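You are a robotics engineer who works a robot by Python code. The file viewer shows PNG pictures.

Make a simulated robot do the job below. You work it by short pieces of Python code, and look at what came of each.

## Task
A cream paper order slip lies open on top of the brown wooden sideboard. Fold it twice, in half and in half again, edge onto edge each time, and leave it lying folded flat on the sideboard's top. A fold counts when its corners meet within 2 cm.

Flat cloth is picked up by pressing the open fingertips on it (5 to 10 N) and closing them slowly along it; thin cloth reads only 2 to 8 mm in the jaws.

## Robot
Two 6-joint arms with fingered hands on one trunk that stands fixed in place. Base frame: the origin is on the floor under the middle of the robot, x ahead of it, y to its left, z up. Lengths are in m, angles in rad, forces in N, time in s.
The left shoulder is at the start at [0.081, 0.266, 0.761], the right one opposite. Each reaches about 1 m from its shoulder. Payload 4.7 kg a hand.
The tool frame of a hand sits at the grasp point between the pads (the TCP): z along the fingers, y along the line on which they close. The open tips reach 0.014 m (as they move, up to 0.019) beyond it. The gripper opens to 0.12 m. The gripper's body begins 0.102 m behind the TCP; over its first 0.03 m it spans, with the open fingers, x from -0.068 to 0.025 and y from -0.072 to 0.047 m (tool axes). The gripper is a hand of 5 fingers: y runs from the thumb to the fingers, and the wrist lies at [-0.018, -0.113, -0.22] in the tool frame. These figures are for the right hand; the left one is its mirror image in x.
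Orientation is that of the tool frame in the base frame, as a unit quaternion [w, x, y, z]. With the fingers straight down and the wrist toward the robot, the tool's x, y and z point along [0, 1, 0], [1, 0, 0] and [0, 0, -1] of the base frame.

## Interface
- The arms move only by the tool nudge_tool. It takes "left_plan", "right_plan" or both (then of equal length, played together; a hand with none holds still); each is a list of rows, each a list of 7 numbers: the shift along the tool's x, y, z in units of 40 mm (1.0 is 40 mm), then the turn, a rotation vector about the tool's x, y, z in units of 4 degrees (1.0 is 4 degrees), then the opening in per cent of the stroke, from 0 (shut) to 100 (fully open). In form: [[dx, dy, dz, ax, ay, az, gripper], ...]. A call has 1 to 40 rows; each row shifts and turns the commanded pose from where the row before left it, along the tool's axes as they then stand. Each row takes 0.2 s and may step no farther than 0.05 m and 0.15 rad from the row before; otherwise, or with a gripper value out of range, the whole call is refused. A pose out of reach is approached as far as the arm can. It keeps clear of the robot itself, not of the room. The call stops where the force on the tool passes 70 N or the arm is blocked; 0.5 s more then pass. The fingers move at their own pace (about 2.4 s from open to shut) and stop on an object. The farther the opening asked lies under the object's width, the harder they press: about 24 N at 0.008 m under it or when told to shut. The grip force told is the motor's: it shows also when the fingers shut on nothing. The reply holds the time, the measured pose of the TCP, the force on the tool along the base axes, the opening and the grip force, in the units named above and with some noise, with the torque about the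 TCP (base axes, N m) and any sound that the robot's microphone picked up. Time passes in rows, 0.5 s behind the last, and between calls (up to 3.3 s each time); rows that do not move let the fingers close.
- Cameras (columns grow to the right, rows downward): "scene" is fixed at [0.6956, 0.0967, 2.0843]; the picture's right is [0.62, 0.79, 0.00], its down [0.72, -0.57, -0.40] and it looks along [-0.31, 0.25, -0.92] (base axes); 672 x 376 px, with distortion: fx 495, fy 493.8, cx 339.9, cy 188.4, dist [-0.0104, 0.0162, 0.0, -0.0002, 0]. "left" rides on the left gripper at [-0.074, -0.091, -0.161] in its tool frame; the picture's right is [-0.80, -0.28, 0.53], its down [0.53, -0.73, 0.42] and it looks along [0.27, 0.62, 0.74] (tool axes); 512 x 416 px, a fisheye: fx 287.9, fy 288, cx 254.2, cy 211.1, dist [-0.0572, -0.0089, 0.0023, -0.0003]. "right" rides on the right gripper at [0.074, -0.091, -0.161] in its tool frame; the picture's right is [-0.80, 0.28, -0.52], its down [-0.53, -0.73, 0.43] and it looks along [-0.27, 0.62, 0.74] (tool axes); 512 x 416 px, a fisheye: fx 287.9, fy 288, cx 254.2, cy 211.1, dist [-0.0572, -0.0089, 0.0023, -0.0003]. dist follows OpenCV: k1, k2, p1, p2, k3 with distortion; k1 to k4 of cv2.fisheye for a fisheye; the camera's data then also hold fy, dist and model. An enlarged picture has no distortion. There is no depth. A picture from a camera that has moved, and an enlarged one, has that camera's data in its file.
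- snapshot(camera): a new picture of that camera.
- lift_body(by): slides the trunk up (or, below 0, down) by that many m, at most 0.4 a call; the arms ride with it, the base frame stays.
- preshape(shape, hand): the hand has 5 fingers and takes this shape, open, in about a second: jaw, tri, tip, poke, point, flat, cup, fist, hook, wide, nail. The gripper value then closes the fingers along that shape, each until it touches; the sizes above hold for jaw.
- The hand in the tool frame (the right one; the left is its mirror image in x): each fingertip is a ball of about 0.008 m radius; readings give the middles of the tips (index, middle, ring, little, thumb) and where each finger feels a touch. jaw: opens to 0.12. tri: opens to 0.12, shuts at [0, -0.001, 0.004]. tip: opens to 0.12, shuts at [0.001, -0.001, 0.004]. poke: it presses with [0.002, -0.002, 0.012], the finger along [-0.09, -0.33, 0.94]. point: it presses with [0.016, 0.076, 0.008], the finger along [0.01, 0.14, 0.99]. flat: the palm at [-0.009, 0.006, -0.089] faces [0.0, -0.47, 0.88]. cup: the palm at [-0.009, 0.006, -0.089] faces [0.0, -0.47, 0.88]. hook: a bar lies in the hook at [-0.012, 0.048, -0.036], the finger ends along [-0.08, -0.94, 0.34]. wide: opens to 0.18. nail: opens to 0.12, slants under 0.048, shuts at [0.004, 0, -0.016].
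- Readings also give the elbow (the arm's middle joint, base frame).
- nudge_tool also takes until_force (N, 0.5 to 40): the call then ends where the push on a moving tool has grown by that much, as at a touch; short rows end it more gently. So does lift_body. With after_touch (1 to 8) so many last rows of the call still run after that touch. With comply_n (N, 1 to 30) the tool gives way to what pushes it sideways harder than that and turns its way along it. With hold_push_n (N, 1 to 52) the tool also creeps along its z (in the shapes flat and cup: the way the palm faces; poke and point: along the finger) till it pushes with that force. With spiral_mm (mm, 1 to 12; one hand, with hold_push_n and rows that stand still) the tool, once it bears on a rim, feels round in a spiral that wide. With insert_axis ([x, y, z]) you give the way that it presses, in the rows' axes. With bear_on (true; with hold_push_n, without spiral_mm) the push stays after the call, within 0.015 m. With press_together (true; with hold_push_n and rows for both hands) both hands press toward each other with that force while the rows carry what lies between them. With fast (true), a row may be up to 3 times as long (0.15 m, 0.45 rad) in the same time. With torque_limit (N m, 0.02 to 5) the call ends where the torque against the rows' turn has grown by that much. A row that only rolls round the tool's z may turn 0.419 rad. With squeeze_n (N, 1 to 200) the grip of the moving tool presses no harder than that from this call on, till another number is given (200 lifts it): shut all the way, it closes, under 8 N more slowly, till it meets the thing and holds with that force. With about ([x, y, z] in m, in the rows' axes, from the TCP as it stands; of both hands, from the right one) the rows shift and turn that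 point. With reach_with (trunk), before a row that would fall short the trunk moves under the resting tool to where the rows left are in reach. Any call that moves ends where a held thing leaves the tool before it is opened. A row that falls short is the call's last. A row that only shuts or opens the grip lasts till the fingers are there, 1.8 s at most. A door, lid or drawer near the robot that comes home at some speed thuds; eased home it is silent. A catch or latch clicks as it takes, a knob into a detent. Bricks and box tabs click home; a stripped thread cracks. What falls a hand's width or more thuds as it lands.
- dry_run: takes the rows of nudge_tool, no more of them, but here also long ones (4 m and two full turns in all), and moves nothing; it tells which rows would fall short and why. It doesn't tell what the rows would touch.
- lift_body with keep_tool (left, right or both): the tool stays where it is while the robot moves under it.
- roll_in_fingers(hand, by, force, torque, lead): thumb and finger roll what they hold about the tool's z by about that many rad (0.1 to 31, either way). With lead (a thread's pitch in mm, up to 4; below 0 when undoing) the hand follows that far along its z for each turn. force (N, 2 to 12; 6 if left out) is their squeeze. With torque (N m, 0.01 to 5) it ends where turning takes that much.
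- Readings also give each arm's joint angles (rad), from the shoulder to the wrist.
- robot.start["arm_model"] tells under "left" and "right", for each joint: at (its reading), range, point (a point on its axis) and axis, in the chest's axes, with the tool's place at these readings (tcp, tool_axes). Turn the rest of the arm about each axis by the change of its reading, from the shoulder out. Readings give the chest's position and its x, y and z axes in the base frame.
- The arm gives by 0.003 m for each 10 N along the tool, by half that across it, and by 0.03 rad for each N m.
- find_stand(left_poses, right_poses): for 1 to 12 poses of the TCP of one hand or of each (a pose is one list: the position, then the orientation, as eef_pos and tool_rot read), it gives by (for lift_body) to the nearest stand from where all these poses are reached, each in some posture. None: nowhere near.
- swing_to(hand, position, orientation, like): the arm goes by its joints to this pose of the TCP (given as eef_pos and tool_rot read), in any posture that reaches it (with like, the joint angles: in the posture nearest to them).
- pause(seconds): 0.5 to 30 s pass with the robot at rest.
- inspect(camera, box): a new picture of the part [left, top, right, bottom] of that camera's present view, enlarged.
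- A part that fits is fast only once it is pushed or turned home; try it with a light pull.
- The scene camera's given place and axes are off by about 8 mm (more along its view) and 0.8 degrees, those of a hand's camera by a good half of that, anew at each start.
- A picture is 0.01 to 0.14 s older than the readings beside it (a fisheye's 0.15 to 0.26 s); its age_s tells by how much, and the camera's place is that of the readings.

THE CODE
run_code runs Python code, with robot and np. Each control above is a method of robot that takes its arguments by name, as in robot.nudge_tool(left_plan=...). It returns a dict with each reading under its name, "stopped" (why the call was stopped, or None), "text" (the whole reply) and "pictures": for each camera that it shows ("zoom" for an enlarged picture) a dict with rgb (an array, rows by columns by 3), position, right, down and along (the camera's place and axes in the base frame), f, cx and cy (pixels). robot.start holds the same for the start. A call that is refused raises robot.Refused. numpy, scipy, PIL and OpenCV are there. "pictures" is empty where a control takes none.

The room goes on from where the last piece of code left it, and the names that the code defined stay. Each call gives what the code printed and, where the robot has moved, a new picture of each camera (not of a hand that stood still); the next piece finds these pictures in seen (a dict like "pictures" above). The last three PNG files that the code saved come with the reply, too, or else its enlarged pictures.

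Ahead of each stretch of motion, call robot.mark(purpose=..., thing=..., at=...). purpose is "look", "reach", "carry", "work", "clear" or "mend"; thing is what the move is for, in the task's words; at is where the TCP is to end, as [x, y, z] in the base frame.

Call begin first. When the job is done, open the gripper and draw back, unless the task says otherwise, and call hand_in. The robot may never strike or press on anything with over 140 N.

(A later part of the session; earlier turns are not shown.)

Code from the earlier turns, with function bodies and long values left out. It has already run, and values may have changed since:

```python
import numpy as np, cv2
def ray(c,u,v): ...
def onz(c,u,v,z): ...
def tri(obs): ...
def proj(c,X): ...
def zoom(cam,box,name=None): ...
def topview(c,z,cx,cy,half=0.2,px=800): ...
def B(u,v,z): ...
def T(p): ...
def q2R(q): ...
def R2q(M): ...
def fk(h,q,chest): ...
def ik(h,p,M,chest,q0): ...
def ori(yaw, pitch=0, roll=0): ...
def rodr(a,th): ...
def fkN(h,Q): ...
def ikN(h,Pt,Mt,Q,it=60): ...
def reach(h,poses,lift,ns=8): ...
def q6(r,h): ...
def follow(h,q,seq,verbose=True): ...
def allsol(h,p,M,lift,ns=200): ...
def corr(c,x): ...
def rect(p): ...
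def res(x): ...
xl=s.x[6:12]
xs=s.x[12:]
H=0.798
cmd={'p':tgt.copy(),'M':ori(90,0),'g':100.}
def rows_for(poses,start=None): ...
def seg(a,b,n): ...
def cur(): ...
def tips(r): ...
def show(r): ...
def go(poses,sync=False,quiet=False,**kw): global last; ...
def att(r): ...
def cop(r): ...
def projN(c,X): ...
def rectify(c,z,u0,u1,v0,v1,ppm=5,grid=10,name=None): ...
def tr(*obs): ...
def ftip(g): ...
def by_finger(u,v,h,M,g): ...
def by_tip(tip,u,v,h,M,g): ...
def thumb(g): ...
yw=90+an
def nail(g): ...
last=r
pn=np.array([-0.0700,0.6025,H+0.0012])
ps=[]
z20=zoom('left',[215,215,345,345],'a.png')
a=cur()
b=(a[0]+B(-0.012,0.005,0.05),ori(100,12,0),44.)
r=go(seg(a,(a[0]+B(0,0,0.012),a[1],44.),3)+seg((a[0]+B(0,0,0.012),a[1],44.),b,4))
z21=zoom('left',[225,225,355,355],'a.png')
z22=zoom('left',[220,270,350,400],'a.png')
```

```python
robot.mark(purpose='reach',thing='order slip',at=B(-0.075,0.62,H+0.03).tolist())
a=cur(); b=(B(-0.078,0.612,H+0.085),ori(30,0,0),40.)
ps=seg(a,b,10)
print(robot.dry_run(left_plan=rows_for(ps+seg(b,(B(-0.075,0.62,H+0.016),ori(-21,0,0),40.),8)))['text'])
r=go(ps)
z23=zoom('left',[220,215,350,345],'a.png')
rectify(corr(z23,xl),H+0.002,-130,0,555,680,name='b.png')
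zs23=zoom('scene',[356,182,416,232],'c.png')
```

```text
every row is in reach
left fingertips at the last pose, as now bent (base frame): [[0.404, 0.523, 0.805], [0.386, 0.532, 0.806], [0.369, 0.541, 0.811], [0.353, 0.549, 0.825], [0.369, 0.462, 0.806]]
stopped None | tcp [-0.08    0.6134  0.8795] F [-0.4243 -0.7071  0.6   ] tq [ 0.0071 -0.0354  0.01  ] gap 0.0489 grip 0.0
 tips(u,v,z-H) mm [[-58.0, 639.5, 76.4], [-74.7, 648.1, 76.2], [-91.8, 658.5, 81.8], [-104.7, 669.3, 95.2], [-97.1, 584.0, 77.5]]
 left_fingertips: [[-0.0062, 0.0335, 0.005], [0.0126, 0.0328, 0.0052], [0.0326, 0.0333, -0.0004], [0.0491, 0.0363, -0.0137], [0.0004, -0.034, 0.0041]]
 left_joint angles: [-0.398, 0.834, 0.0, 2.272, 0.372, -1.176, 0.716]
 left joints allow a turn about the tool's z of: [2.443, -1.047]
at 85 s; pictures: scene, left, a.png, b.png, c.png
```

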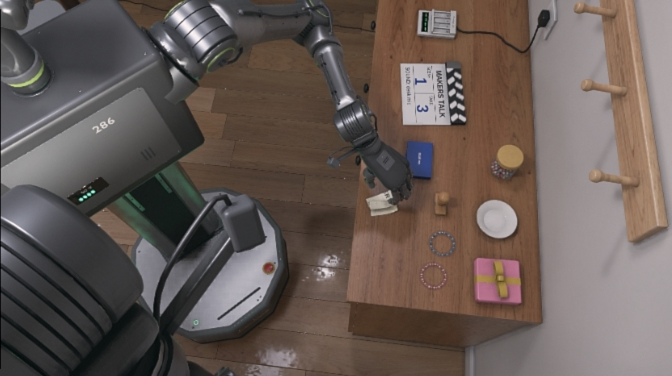

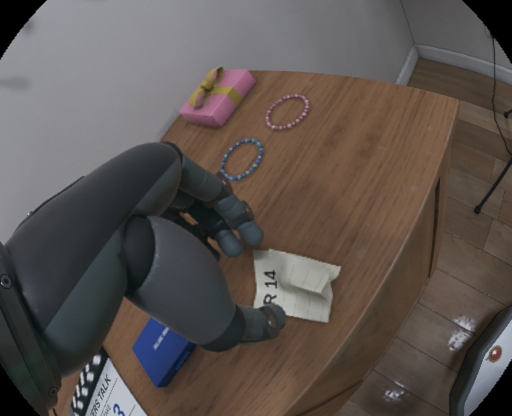

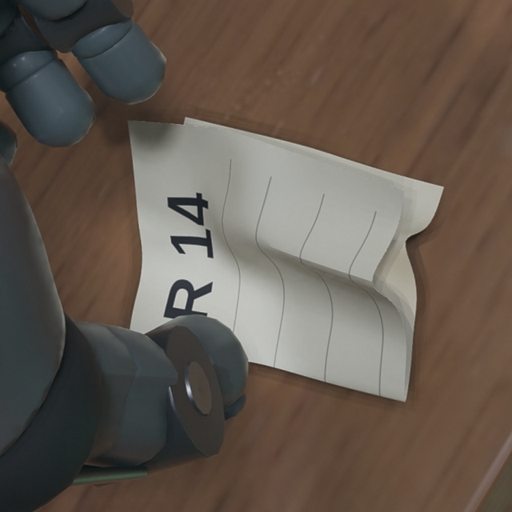

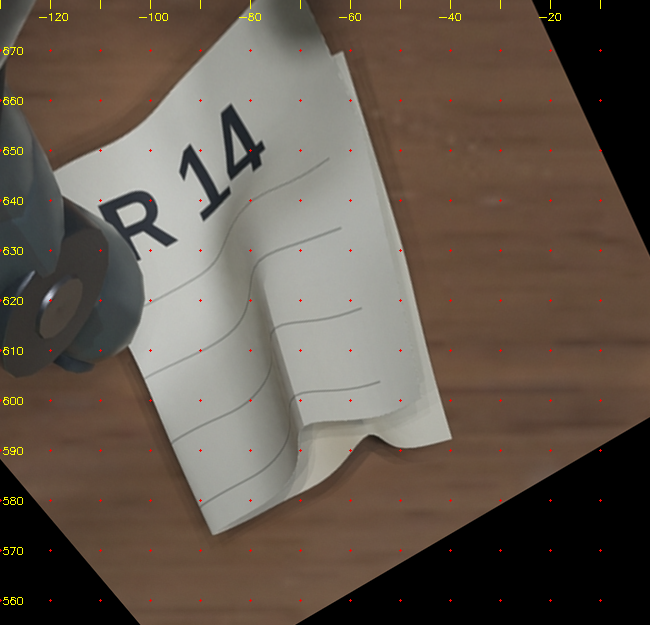

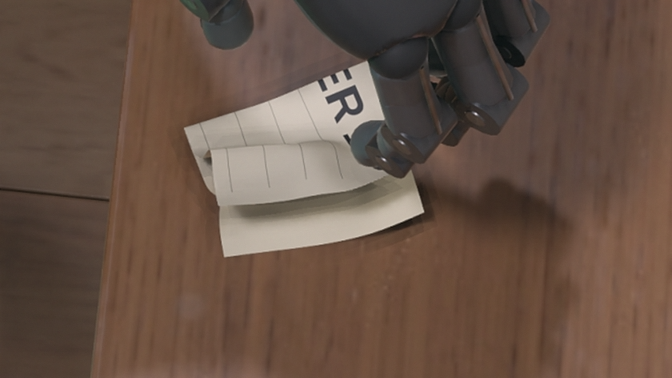

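```python
cl=corr(z23,xl);cs=corr(z_s:=zs23,xs);c2=corr(z22,xl)
print('apex near',tr((cl,406,402),(cs,184,127),(c2,406,158)))
print('ridge near',tr((cl,374,283),(cs,212,150),(c2,290,81)))
print('upper near',tr((cl,403,190),(cs,218,206),(c2,242,32)))
print('lower near',tr((cl,444,186),(cs,224,256)))
print('lower bump',tr((cl,407,237),(cs,213,192)))
print('lower far',tr((cl,185,118),(cs,424,212)))
print('line ends',tr((cl,375,212),(cs,232,191),(c2,246,66)),tr((cl,324,194),(cs,270,188),(c2,214,103)),tr((cl,271,177),(cs,306,186)),tr((cl,231,159),(cs,342,177)))
print('4 top',tr((cl,208,197),(c2,151,279)),tr((cl,169,205),(c2,143,272)))
for h in (0.02,0.025,0.03): print(T(onz(cl,128,121,H+h)))
z=zoom('left',[300,255,350,325],'a.png')
z=zoom('scene',[362,192,402,220],'b.png')
```

```text
apex near ([-86.0, 572.0, 4.5], np.float64(1.2))
ridge near ([-66.8, 582.2, 32.7], np.float64(1.3))
upper near ([-46.0, 586.9, 33.1], np.float64(1.6))
lower near ([-38.7, 592.0, 0.3], np.float64(1.1))
lower bump ([-55.0, 585.1, 21.1], np.float64(0.8))
lower far ([-60.7, 662.3, 10.8], np.float64(1.3))
line ends ([-53.4, 591.2, 30.0], np.float64(1.6)) ([-56.3, 604.4, 29.6], np.float64(1.7)) ([-60.1, 618.6, 27.1], np.float64(2.1)) ([-63.0, 630.3, 29.8], np.float64(0.8))
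4 top ([-75.8, 645.3, 11.2], np.float64(2.8)) ([-82.3, 639.5, 30.0], np.float64(0.6))
[-0.0717  0.6729  0.818 ]
[-0.0714  0.669   0.823 ]
[-0.0712  0.6651  0.828 ]
at 85 s; pictures: a.png, b.png
```

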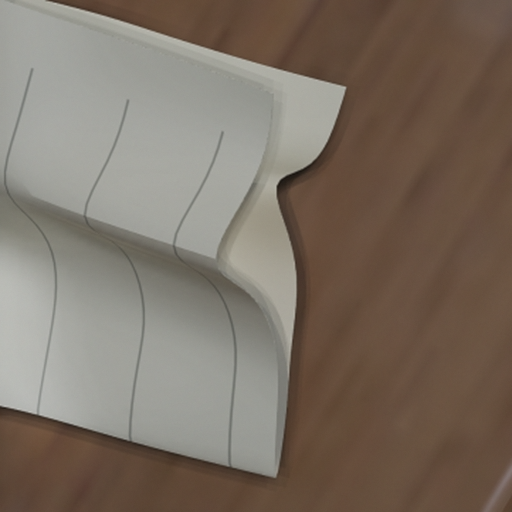

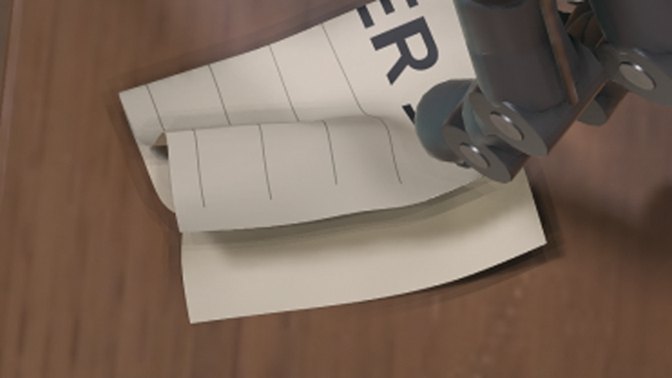

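```python
O=np.array([-0.086,0.572]); hd=69.
def frame(hd): return np.array([np.sin(np.radians(hd)),np.cos(np.radians(hd))]),np.array([-np.cos(np.radians(hd)),np.sin(np.radians(hd))])
en,ec=frame(hd); print(en,ec)
midt=np.array([0.0127,0.0333,0.005])
def P(n,c,h,M,g,tip=midt):
    x=O+n*en+c*ec; return by_tip(tip,x[0],x[1],h,M,g)
M=ori(hd,-5,-3)
a=cur(); b=P(0.018,0.028,0.050,M,40.)
ps=seg(a,b,8)+[P(0.0195,0.028,0.044,M,40.)]
for i,ph in enumerate(np.linspace(79,0,10)[1:]):
    ps.append(P(0.016+0.024*np.cos(np.radians(ph))+0.0016*(i+1),0.028,0.015+0.024*np.sin(np.radians(ph)),M,40.))
ps+= [P(0.056,0.028,0.013,M,40.),P(0.057,0.028,0.011,M,40.),P(0.057,0.028,0.009,M,40.)]
robot.mark(purpose='mend',thing='order slip',at=ps[-1][0].tolist())
r=go(ps,until_force=6)
z24=zoom('left',[205,190,335,320],'a.png')
rectify(corr(z24,xl),H+0.002,-120,10,555,680,name='b.png')
zs24=zoom('scene',[356,182,416,232],'c.png')
```

```text
[0.9336 0.3584] [-0.3584  0.9336]
stopped stopped in row 21 (left hand): the force on the tool changed by as much as was asked; the commanded pose now lies on the row's line, as far along as the tool got | tcp [-0.0716  0.5975  0.8165] F [-0.5657  0.1414  1.9   ] tq [ 0.0778 -0.0212  0.02  ] gap 0.0491 grip 0.0
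 tips(u,v,z-H) mm [[-38.4, 603.2, 11.1], [-46.1, 620.7, 12.2], [-52.2, 639.7, 14.6], [-54.6, 657.2, 26.7], [-103.6, 585.5, 17.2]]
 left_fingertips: [[-0.0062, 0.0335, 0.005], [0.0128, 0.0325, 0.003], [0.0326, 0.0333, -0.0004], [0.0491, 0.0363, -0.0137], [0.0004, -0.034, 0.0041]]
 left_joint angles: [-0.339, 0.831, 0.0, 1.984, 0.976, -0.995, -0.258]
 left joints allow a turn about the tool's z of: [1.571, -1.92]
 stopped in row 21 (left hand): the force on the tool changed by as much as was asked; the commanded pose now lies on the row's line, as far along as the tool got
at 91 s; pictures: scene, left, a.png, b.png, c.png
```

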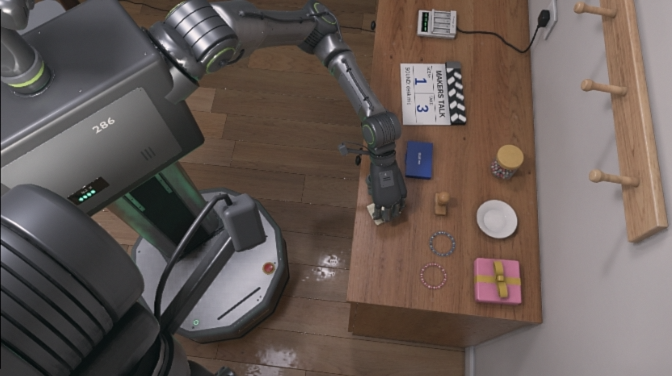

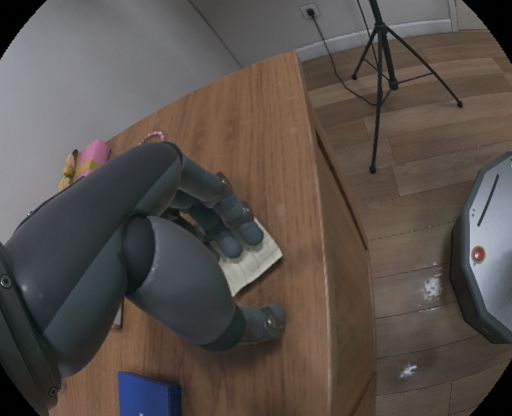

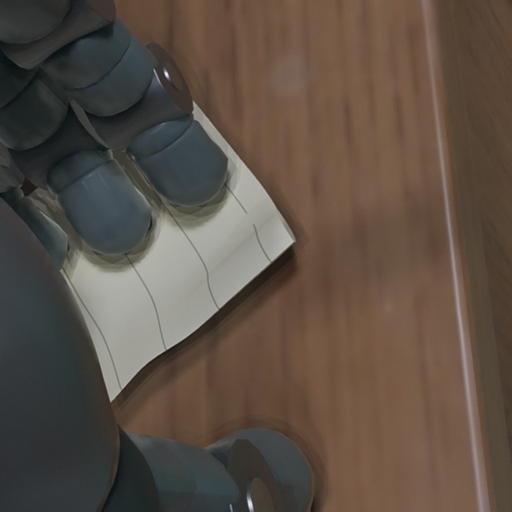

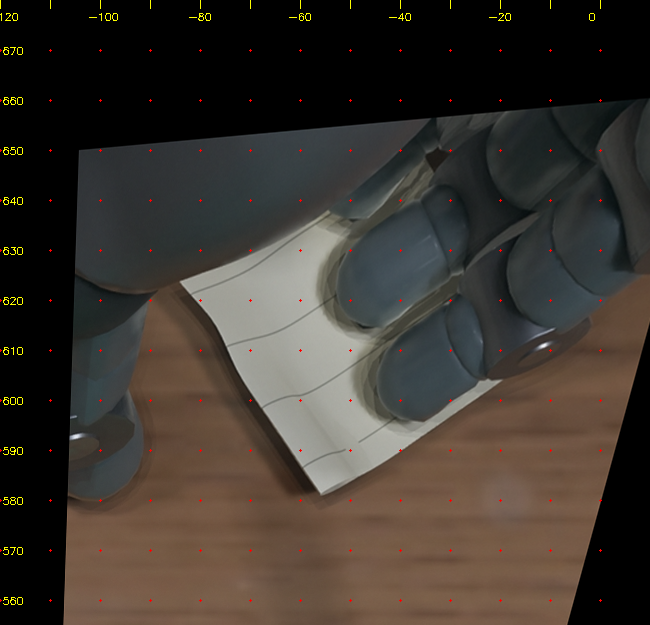

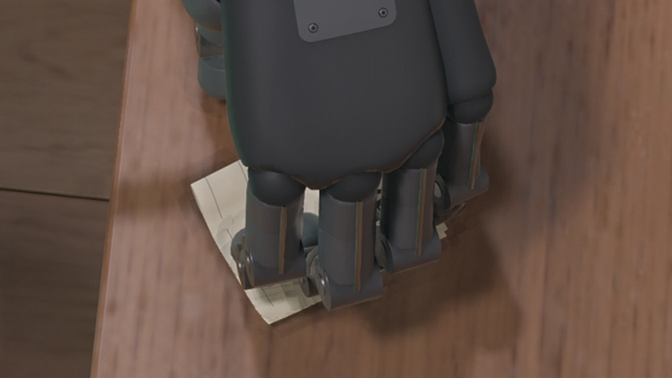

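```python
midt=np.array([0.0128,0.0325,0.004])
m0=tips(last)[1]; print(m0)
ps=[by_tip(midt,m0[0],m0[1],0.0108,ori(69,-5,-4.5),40.)]*3
for s in np.linspace(0,1,11)[1:]:
    x=m0[:2]+(np.array([-0.032,0.604])-m0[:2])*s
    ps.append(by_tip(midt,x[0],x[1],0.0108,ori(69+35*s,-5,-4.5),40.))
ps+=[ps[-1]]*2
robot.mark(purpose='work',thing='order slip',at=ps[-1][0].tolist())
r=go(ps,hold_push_n=6); print(att(r),cop(r))
z24=zoom('left',[205,190,335,320],'a.png')
rectify(corr(z24,xl),H+0.002,-110,20,555,680,name='b.png')
zs24=zoom('scene',[356,190,416,240],'c.png')
```

```text
[-0.0461  0.6207  0.8102]
stopped None | tcp [-0.0668  0.5986  0.8173] F [-0.7778  1.0607  6.8   ] tq [ 0.0707 -0.2546  0.03  ] gap 0.0491 grip 0.0
 tips(u,v,z-H) mm [[-37.6, 583.4, 12.5], [-30.8, 602.8, 9.9], [-26.8, 622.2, 14.4], [-18.7, 638.2, 26.1], [-99.9, 607.0, 18.1]]
 left_mean force: [-0.08, 1.44, 6.07]
 left_fingertips: [[-0.0074, 0.0324, 0.0046], [0.0132, 0.0345, 0.0055], [0.0326, 0.0333, -0.0004], [0.0491, 0.0363, -0.0137], [0.0004, -0.034, 0.0041]]
 left_touch: [-, [0.0179, 0.0319, 0.0135], -, -, -]
 left_joint angles: [-0.19, 0.838, 0.0, 1.817, 1.321, -1.269, -0.956]
 left joints allow a turn about the tool's z of: [1.047, -2.618]
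[104.05  -4.89  -4.34] [0.0444 0.0094]
at 94 s; pictures: scene, left, a.png, b.png, c.png
```

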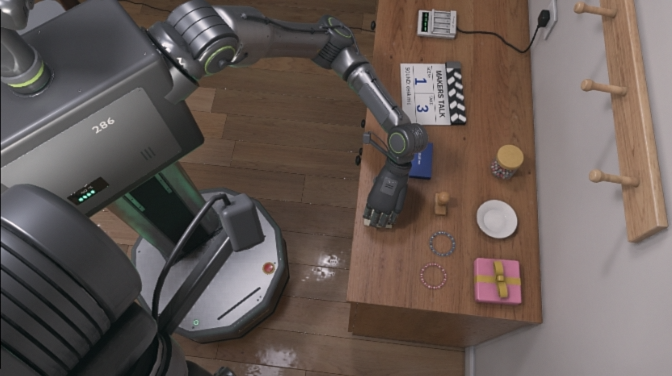

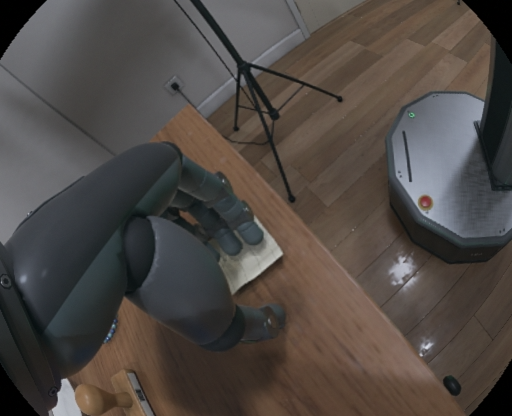

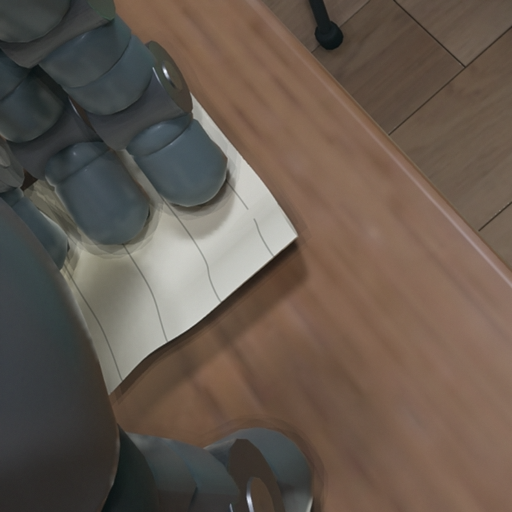

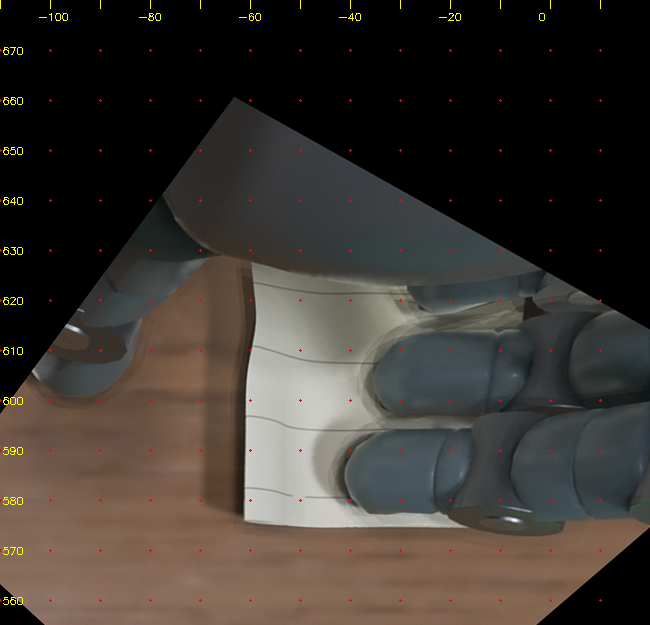

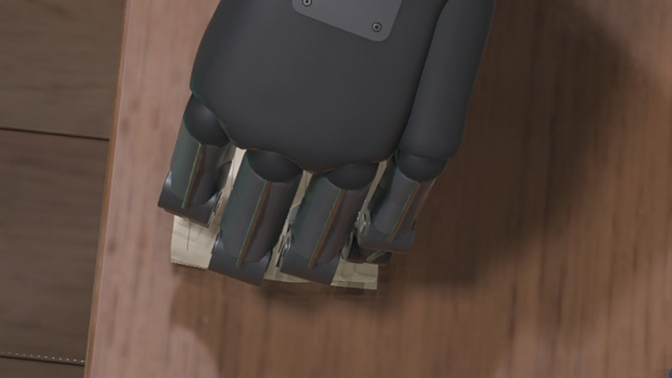

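```python
robot.mark(purpose='reach',thing='order slip',at=B(-0.03,0.60,H+0.075).tolist())
cmd['p']=np.array(last['left_eef_pos'])
a=cur(); b1=(a[0]+B(-0.004,0,0.04),ori(102,-3,-3),40.); b=(B(-0.036,0.606,H+0.085),ori(25,0,0),44.)
r=go(seg(a,b1,5)+seg(b1,b,11))
z25=zoom('left',[220,215,350,345],'a.png')
rectify(corr(z25,xl),H+0.002,-110,20,555,680,name='b.png')
zs25=zoom('scene',[356,195,416,245],'c.png')
```

```text
stopped None | tcp [-0.0355  0.6058  0.8813] F [ 0.1414  0.5657 -0.6   ] tq [0.0141 0.     0.03  ] gap 0.0521 grip 0.1
 tips(u,v,z-H) mm [[-14.6, 634.9, 78.3], [-32.4, 642.8, 78.3], [-50.3, 651.4, 83.8], [-65.1, 660.2, 97.1], [-49.8, 573.7, 79.2]]
 left_fingertips: [[-0.0066, 0.0352, 0.0049], [0.0128, 0.0348, 0.0049], [0.0327, 0.035, -0.0006], [0.0498, 0.0367, -0.0139], [-0.0007, -0.0352, 0.0042]]
 left_joint angles: [-0.284, 0.653, 0.0, 2.302, 0.264, -1.379, 0.682]
 left joints allow a turn about the tool's z of: [2.443, -0.873]
at 98 s; pictures: scene, left, a.png, b.png, c.png
```

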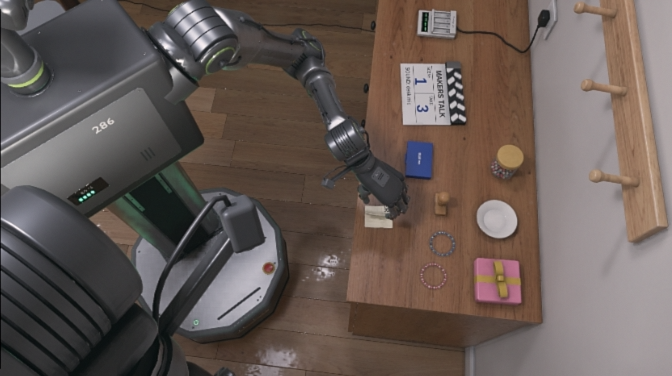

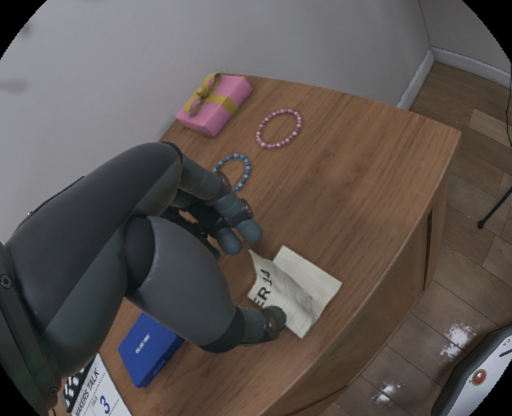

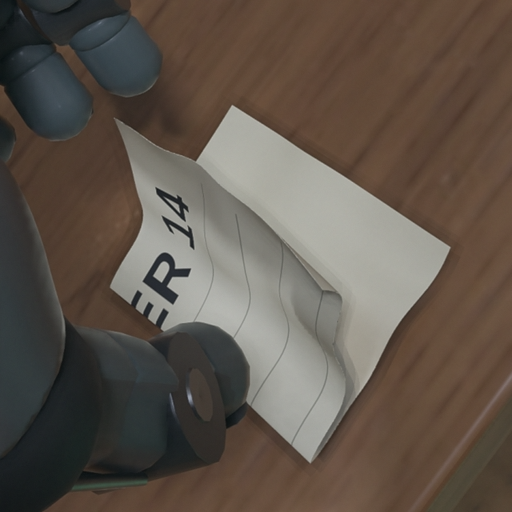

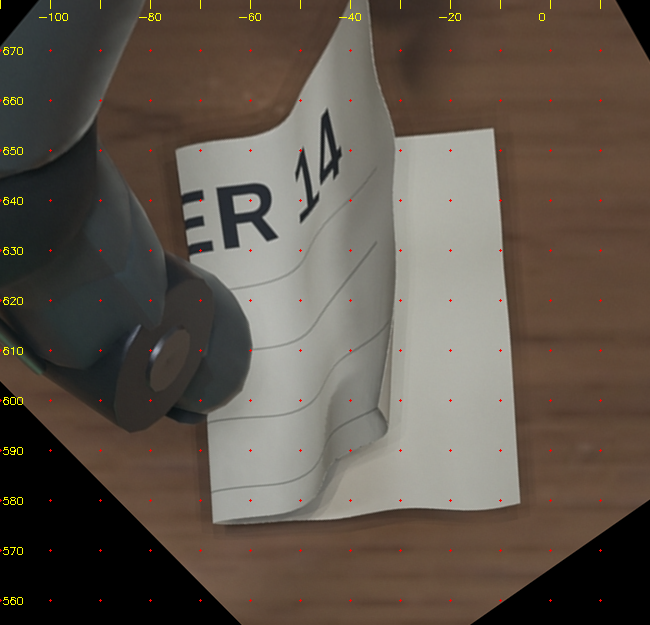

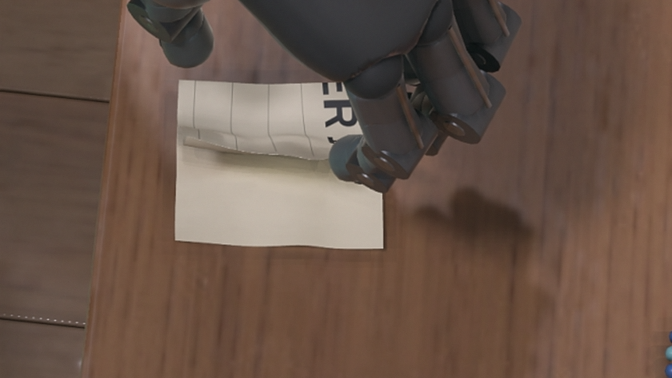

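```python
cl=corr(z25,xl);cs=corr(zs25,xs)
print('apex near',tr((cl,311,463),(cs,179,80)))
print('upper near',tr((cl,337,292),(cs,184,143)))
print('lower near',tr((cl,451,246),(cs,175,240)))
print('lower far',tr((cl,233,105),(cs,384,249)))
print('apex far',T(onz(cl,109,287,H+0.002)))
print('cam',T(cl['position']))
za=zoom('left',[285,280,345,345],'a.png')
zb=zoom('left',[240,243,295,305],'b.png')
zc=zoom('scene',[360,200,396,232],'c.png')
```

```text
apex near ([-64.4, 572.4, 8.5], np.float64(1.3))
upper near ([-26.9, 576.4, 45.0], np.float64(1.4))
lower near ([-4.7, 577.6, 3.6], np.float64(1.6))
lower far ([-10.1, 652.2, 3.2], np.float64(1.3))
apex far [-0.075   0.6501  0.8   ]
cam [-0.0077  0.4937  1.0432]
at 98 s; pictures: a.png, b.png, c.png
```

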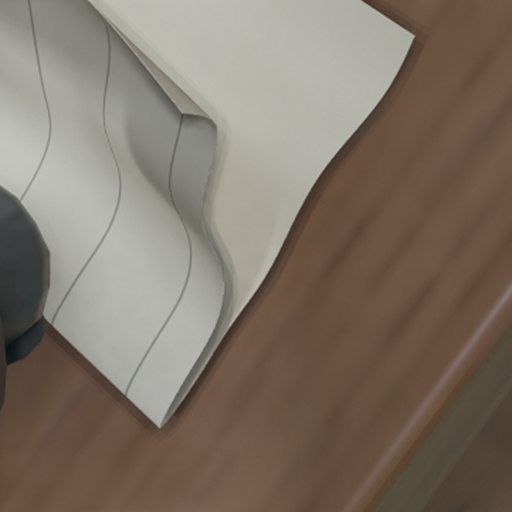

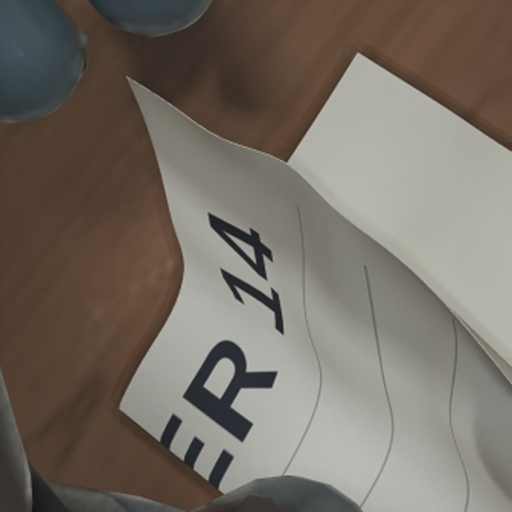

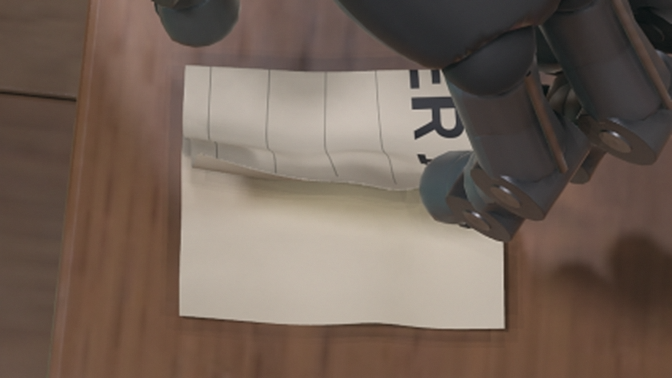

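```python
O=np.array([-0.071,0.6125]); en,ec=frame(85.2); print(en,ec)
ind=np.array([-0.0066,0.0345,0.0049])
M=ori(-4.8,-5,-1)
def P(n,c,h,M,g,tip):
    x=O+n*en+c*ec; return by_tip(tip,x[0],x[1],h,M,g)
a=cur(); b=P(0.023,0.0085,0.056,M,42.,ind)
ps=seg(a,b,7)+[P(n,0.0085,h,M,42.,ind) for n,h in [(0.0245,0.048),(0.026,0.042),(0.028,0.038),(0.031,0.034),(0.034,0.0305),(0.037,0.027),(0.0395,0.023),(0.0415,0.019),(0.043,0.015),(0.044,0.012),(0.044,0.010),(0.044,0.008)]]
print(robot.dry_run(left_plan=rows_for(ps))['text'])
robot.mark(purpose='reach',thing='order slip',at=ps[-2][0].tolist())
r=go(ps,until_force=5); print(att(r),cop(r))
z26=zoom('left',[205,190,335,320],'a.png')
rectify(corr(z26,xl),H+0.002,-110,20,555,680,name='b.png')
zs26=zoom('scene',[356,195,416,245],'c.png')
```

```text
[0.9965 0.0837] [-0.0837  0.9965]
every row is in reach
left fingertips at the last pose, as now bent (base frame): [[0.422, 0.462, 0.804], [0.407, 0.475, 0.803], [0.392, 0.488, 0.808], [0.381, 0.502, 0.822], [0.372, 0.413, 0.811]]
stopped stopped in row 19 (left hand): the force on the tool changed by as much as was asked; the commanded pose now lies on the row's line, as far along as the tool got | tcp [-0.0318  0.5913  0.8173] F [-1.2021 -0.7778  3.2   ] tq [0.0919 0.0495 0.04  ] gap 0.049 grip 0.1
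 tips(u,v,z-H) mm [[-27.6, 623.8, 11.7], [-47.2, 622.6, 11.2], [-67.4, 623.2, 16.4], [-84.9, 624.5, 29.3], [-28.0, 556.0, 18.2]]
 left_fingertips: [[-0.0069, 0.0326, 0.0049], [0.0127, 0.0331, 0.0051], [0.0327, 0.035, -0.0006], [0.0498, 0.0367, -0.0139], [-0.0007, -0.0352, 0.0042]]
 left_joint angles: [-0.227, 0.361, 0.0, 2.18, -0.082, -1.593, 0.941]
 left joints allow a turn about the tool's z of: [2.967, -0.698]
 stopped in row 19 (left hand): the force on the tool changed by as much as was asked; the commanded pose now lies on the row's line, as far along as the tool got
[-4.94 -4.94 -0.82] [-0.0102  0.0321]
at 103 s; pictures: scene, left, a.png, b.png, c.png
```

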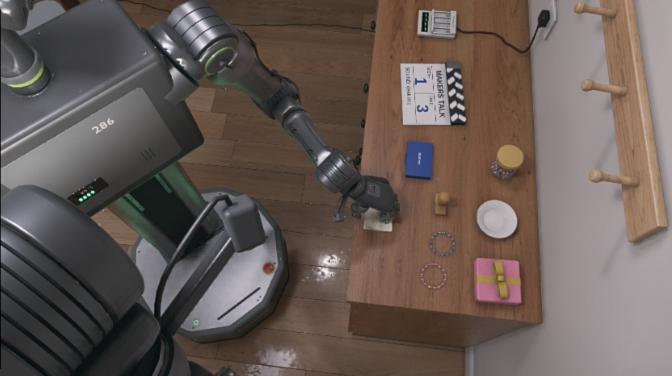

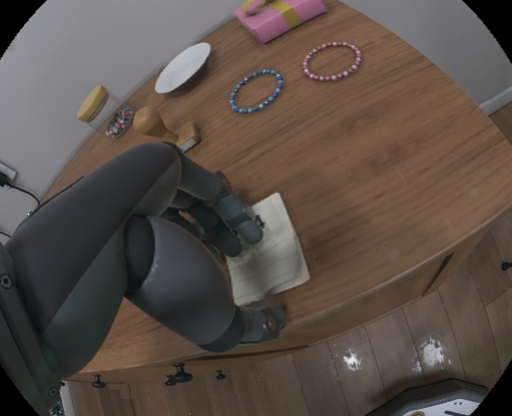

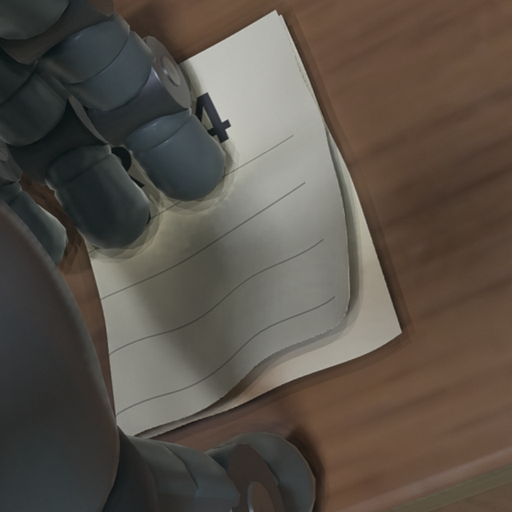

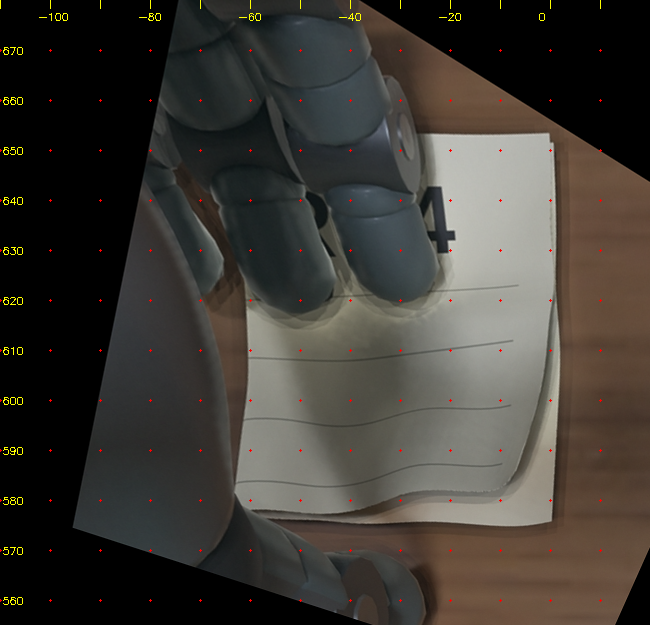

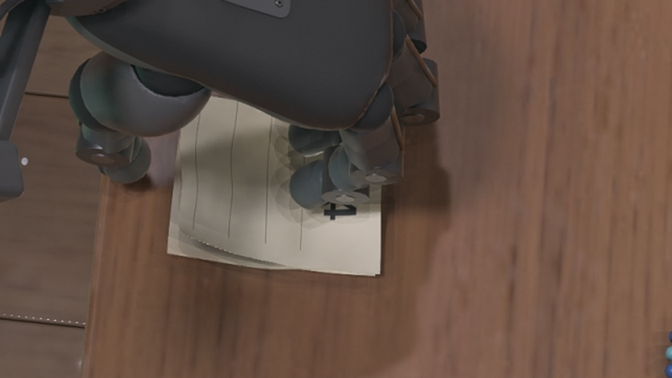

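```python
def fm(g): return np.array([0.003,0.0006*g+0.0077,0.005])
f0=tips(last)[:2].mean(0); print(f0)
def Fp(v,pit,g,h=0.0102,u=f0[0],yaw=-4.8): return by_tip(fm(g),u,v,h,ori(yaw,pit,-1),float(g))
vf=0.5717
ps=[Fp(f0[1],-5,42)]*2
for v,pit in [(0.618,-5),(0.611,-5),(0.604,-5),(0.597,-4),(0.590,-2),(0.583,3),(0.577,9),(0.573,15),(vf,20)]: ps.append(Fp(v,pit,42))
for pit,g in [(22,38),(24,34),(26,30),(28,27),(30,24),(30,24),(30,24)]: ps.append(Fp(vf,pit,g))
print(robot.dry_run(left_plan=rows_for(ps))['text'])
for p,M,g in ps: print(np.round(T(p+M@thumb(g))*1000-[0,0,H*1000])[1:],end=' ')
```

```text
[-0.0374  0.6232  0.8094]
every row is in reach
left fingertips at the last pose, as now bent (base frame): [[0.39, 0.431, 0.813], [0.375, 0.444, 0.813], [0.359, 0.457, 0.818], [0.343, 0.464, 0.831], [0.347, 0.391, 0.78]]
[556.  18.] [556.  18.] [551.  18.] [544.  18.] [537.  18.] [530.  16.] [523.  14.] [516.   8.] [510.   1.] [508.  -6.] [508. -12.] [513. -12.] [519. -12.] [524. -12.] [528. -12.] [532. -12.] [532. -12.] [532. -12.]
at 103 s; pictures: scene
```

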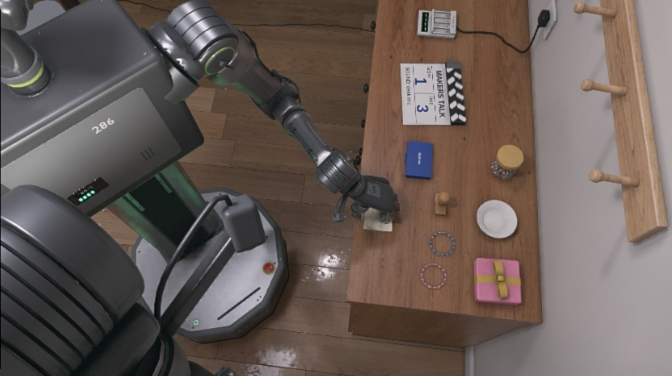

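```python
robot.mark(purpose='work',thing='order slip',at=ps[-1][0].tolist())
r=go(ps,hold_push_n=5); print(att(r),cop(r))
z27=zoom('left',[205,190,335,320],'a.png')
rectify(corr(z27,xl),H+0.002,-100,30,500,625,name='b.png')
zs27=zoom('scene',[335,190,395,240],'c.png')
```

```text
stopped None | tcp [-0.033   0.545   0.8039] F [-0.2828 -0.7071 -0.1   ] tq [-0.0354 -0.0071  0.01  ] gap 0.0317 grip 0.1
 tips(u,v,z-H) mm [[-27.3, 568.3, 12.7], [-47.5, 566.6, 13.0], [-66.8, 563.8, 16.3], [-85.9, 558.8, 30.0], [-31.5, 524.9, -7.5]]
 left_fingertips: [[-0.0076, 0.0234, 0.0043], [0.0127, 0.0235, 0.0038], [0.0321, 0.0239, 0.0002], [0.0514, 0.0271, -0.0137], [0.0002, -0.024, 0.0028]]
 left_joint angles: [-0.517, -0.122, 0.0, 2.094, -0.942, -0.794, 1.028]
 left hand out of reach, approached as far as the arm can: row 15 (row 15: the arm would meet the robot's body; short by 0.001 m and 0.017 rad)
 left joints allow a turn about the tool's z of: [3.142, 0.0]
[-4.71 26.9  -0.43] [-0.1103  0.2546]
at 106 s; pictures: scene, left, a.png, b.png, c.png
```

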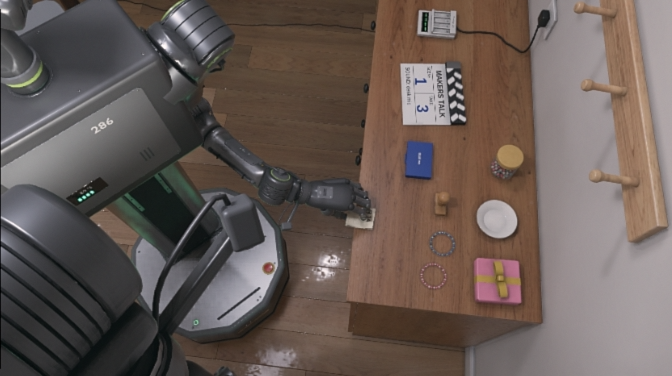

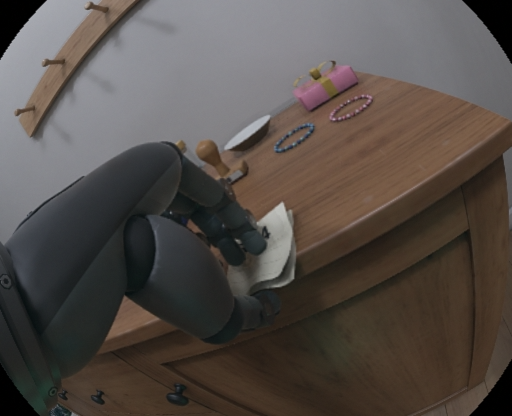

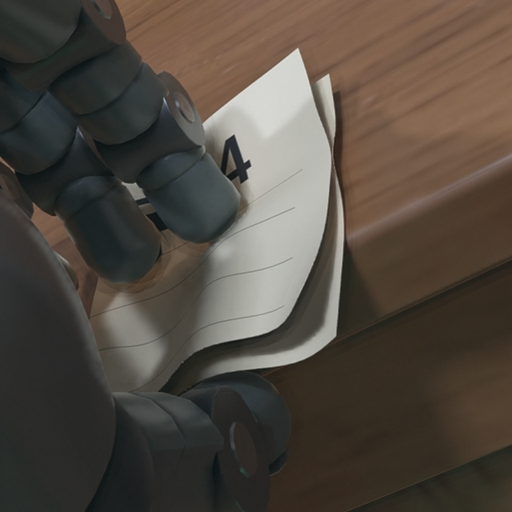

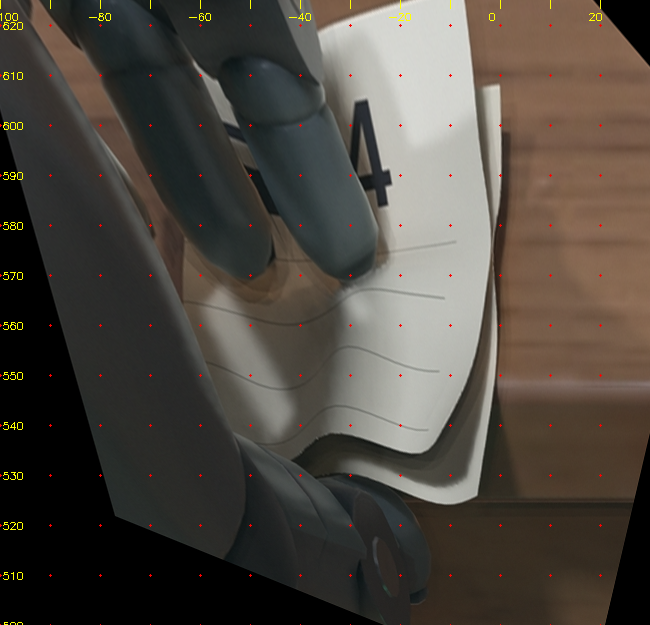

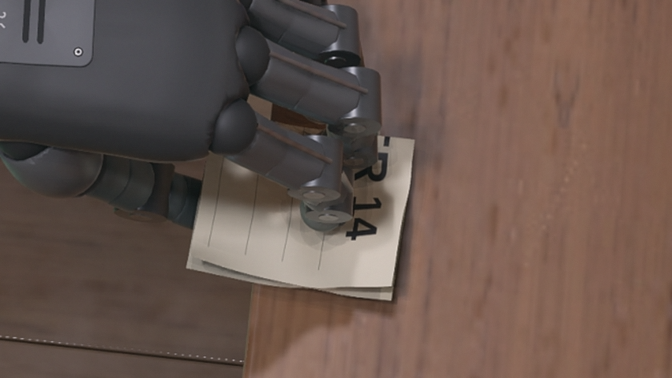

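```python
print([np.round(T(onz(corr(zs27,xs),u,v,H+0.003))*1000,1)[:2].tolist() for u,v in [(186,268),(391,300),(415,139)]])
cmd['p']=np.array(last['left_eef_pos']); cmd['M']=q2R(last['left_tool_rot'])
def G(rr): return max(0.,(rr-0.0165)/0.0012)
def Fr(pit,rr,h=0.0100,v0=0.5675):
    return Fp(v0+0.009*np.radians(27-pit),pit,G(rr),h=h)
ps=[Fr(25,0.0474,0.0108),Fr(23,0.044),Fr(19,0.044),Fr(14,0.0405),Fr(8,0.0405),Fr(1,0.0405),Fr(-4,0.037),Fr(-8,0.037),Fr(-8,0.037)]
print([round(p[2],1) for p in ps])
r=go(ps); print(att(r),cop(r))
z28=zoom('left',[205,190,335,320],'a.png')
zs28=zoom('scene',[340,195,390,237],'c.png')
```

```text
[[-1.2, 523.2], [2.3, 597.8], [-60.3, 600.9]]
[25.8, 22.9, 22.9, 20.0, 20.0, 20.0, 17.1, 17.1, 17.1]
stopped None | tcp [-0.0326  0.5573  0.8167] F [ 0.7071 -0.7071  2.6   ] tq [ 0.0141 -0.0141  0.05  ] gap 0.0176 grip 0.1
 tips(u,v,z-H) mm [[-26.4, 571.4, 13.6], [-47.2, 571.4, 12.4], [-66.3, 566.9, 16.4], [-83.4, 569.5, 29.7], [-31.5, 538.4, 17.8]]
 left_fingertips: [[-0.0072, 0.0142, 0.0033], [0.0135, 0.016, 0.0039], [0.0328, 0.0125, 0.0], [0.0494, 0.0145, -0.014], [0.0005, -0.0186, 0.0035]]
 left_joint angles: [-0.26, 0.321, 0.0, 2.225, -0.068, -1.632, 0.918]
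 left joints allow a turn about the tool's z of: [2.967, -0.524]
[-4.57 -8.06 -1.  ] [0.0016 0.0092]
at 109 s; pictures: scene, left, a.png, c.png
```

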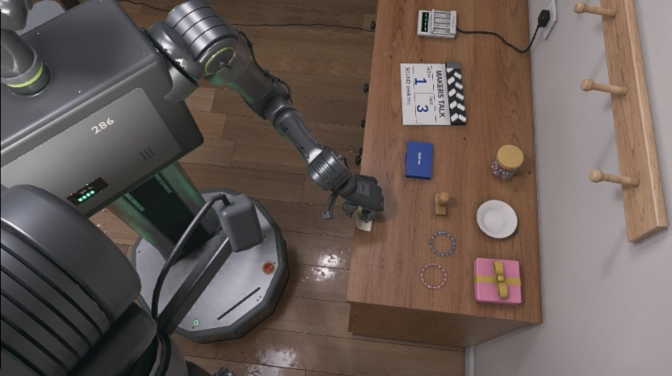

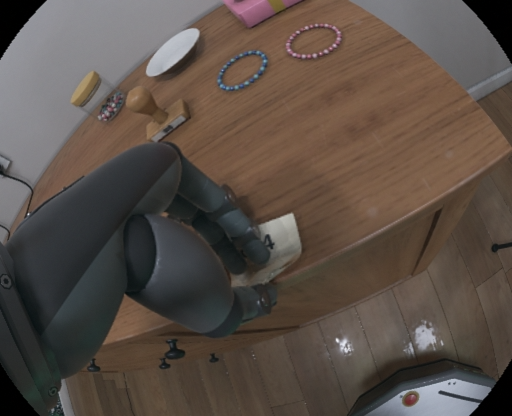

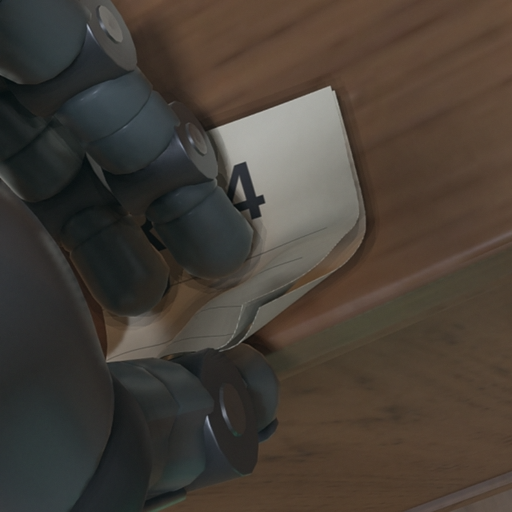

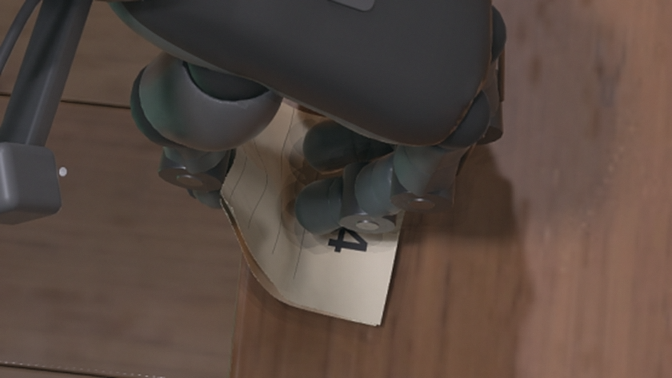

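```python
cl=corr(z28,xl);cs=corr(zs28,xs)
print('cam',T(cl['position']))
print('corner',tr((cl,245,304),(cs,221,197)))
print('far corner',tr((cl,333,87),(cs,380,325)))
print('bend',tr((cl,365,230),(cs,283,303)))
za=zoom('left',[225,240,310,305],'a.png')
zc=zoom('scene',[350,205,382,233],'c.png')
zr=zoom('right',[0,320,30,360],'b.png')
```

```text
cam [0.0455 0.4977 0.9894]
corner ([-7.3, 540.7, 56.7], np.float64(1.5))
far corner ([6.6, 591.8, 1.4], np.float64(0.0))
bend ([1.5, 562.1, -1.3], np.float64(0.7))
at 109 s; pictures: a.png, c.png, b.png
```

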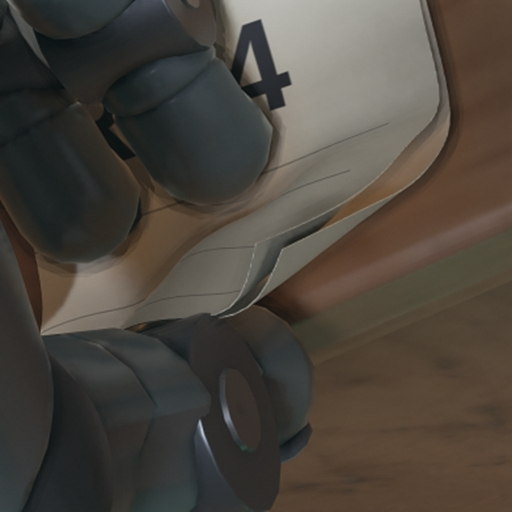

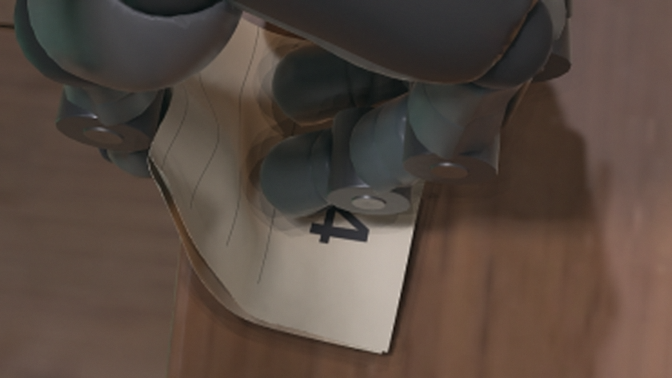

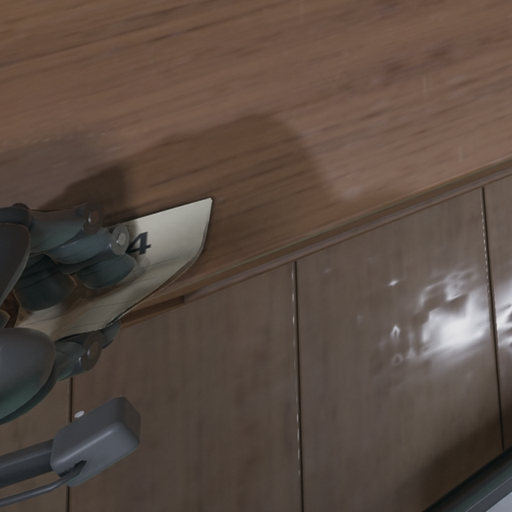

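```python
def Fq(pit,g,h=0.0105,roll=2.0,dv=0.):
    return by_tip(fm(g)+[0,-0.002,-0.001],-0.0368,0.5714+0.009*np.radians(-8-pit)+dv,h,ori(-4.8,pit,roll),float(g))
ps=[Fq(-10,17.1,roll=0.5),Fq(-13,14.3),Fq(-16,14.3),Fq(-19,11.5),Fq(-22,11.5),Fq(-24,8.5),Fq(-26,8.5),Fq(-26,8.5)]
print(robot.dry_run(left_plan=rows_for(ps))['text'])
r=go(ps); print(att(r),cop(r))
z29=zoom('left',[215,205,315,305],'a.png')
zs29=zoom('scene',[345,198,390,237],'c.png')
zr=zoom('right',[0,320,30,360],'b.png')
```

```text
every row is in reach
left fingertips at the last pose, as now bent (base frame): [[0.39, 0.429, 0.805], [0.377, 0.443, 0.805], [0.36, 0.455, 0.811], [0.353, 0.472, 0.823], [0.367, 0.412, 0.821]]
stopped None | tcp [-0.0335  0.5677  0.8165] F [ 0.9899 -0.4243  2.7   ] tq [ 0.0354 -0.0071  0.01  ] gap 0.0091 grip 3.1
 tips(u,v,z-H) mm [[-26.8, 575.1, 11.4], [-48.0, 575.1, 11.9], [-67.0, 572.6, 16.1], [-84.5, 580.9, 27.3], [-31.8, 560.6, 19.9]]
 left_fingertips: [[-0.0073, 0.0093, 0.0031], [0.0138, 0.0105, 0.0025], [0.033, 0.0077, -0.0003], [0.0502, 0.0114, -0.0141], [-0.0012, -0.007, 0.0019]]
 left_joint angles: [-0.122, 0.527, 0.0, 2.079, 0.372, -1.819, 1.021]
 left joints allow a turn about the tool's z of: [2.618, -0.175]
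[ -4.35 -26.31   1.34] [-0.0025  0.0153]
at 112 s; pictures: scene, left, a.png, c.png, b.png
```

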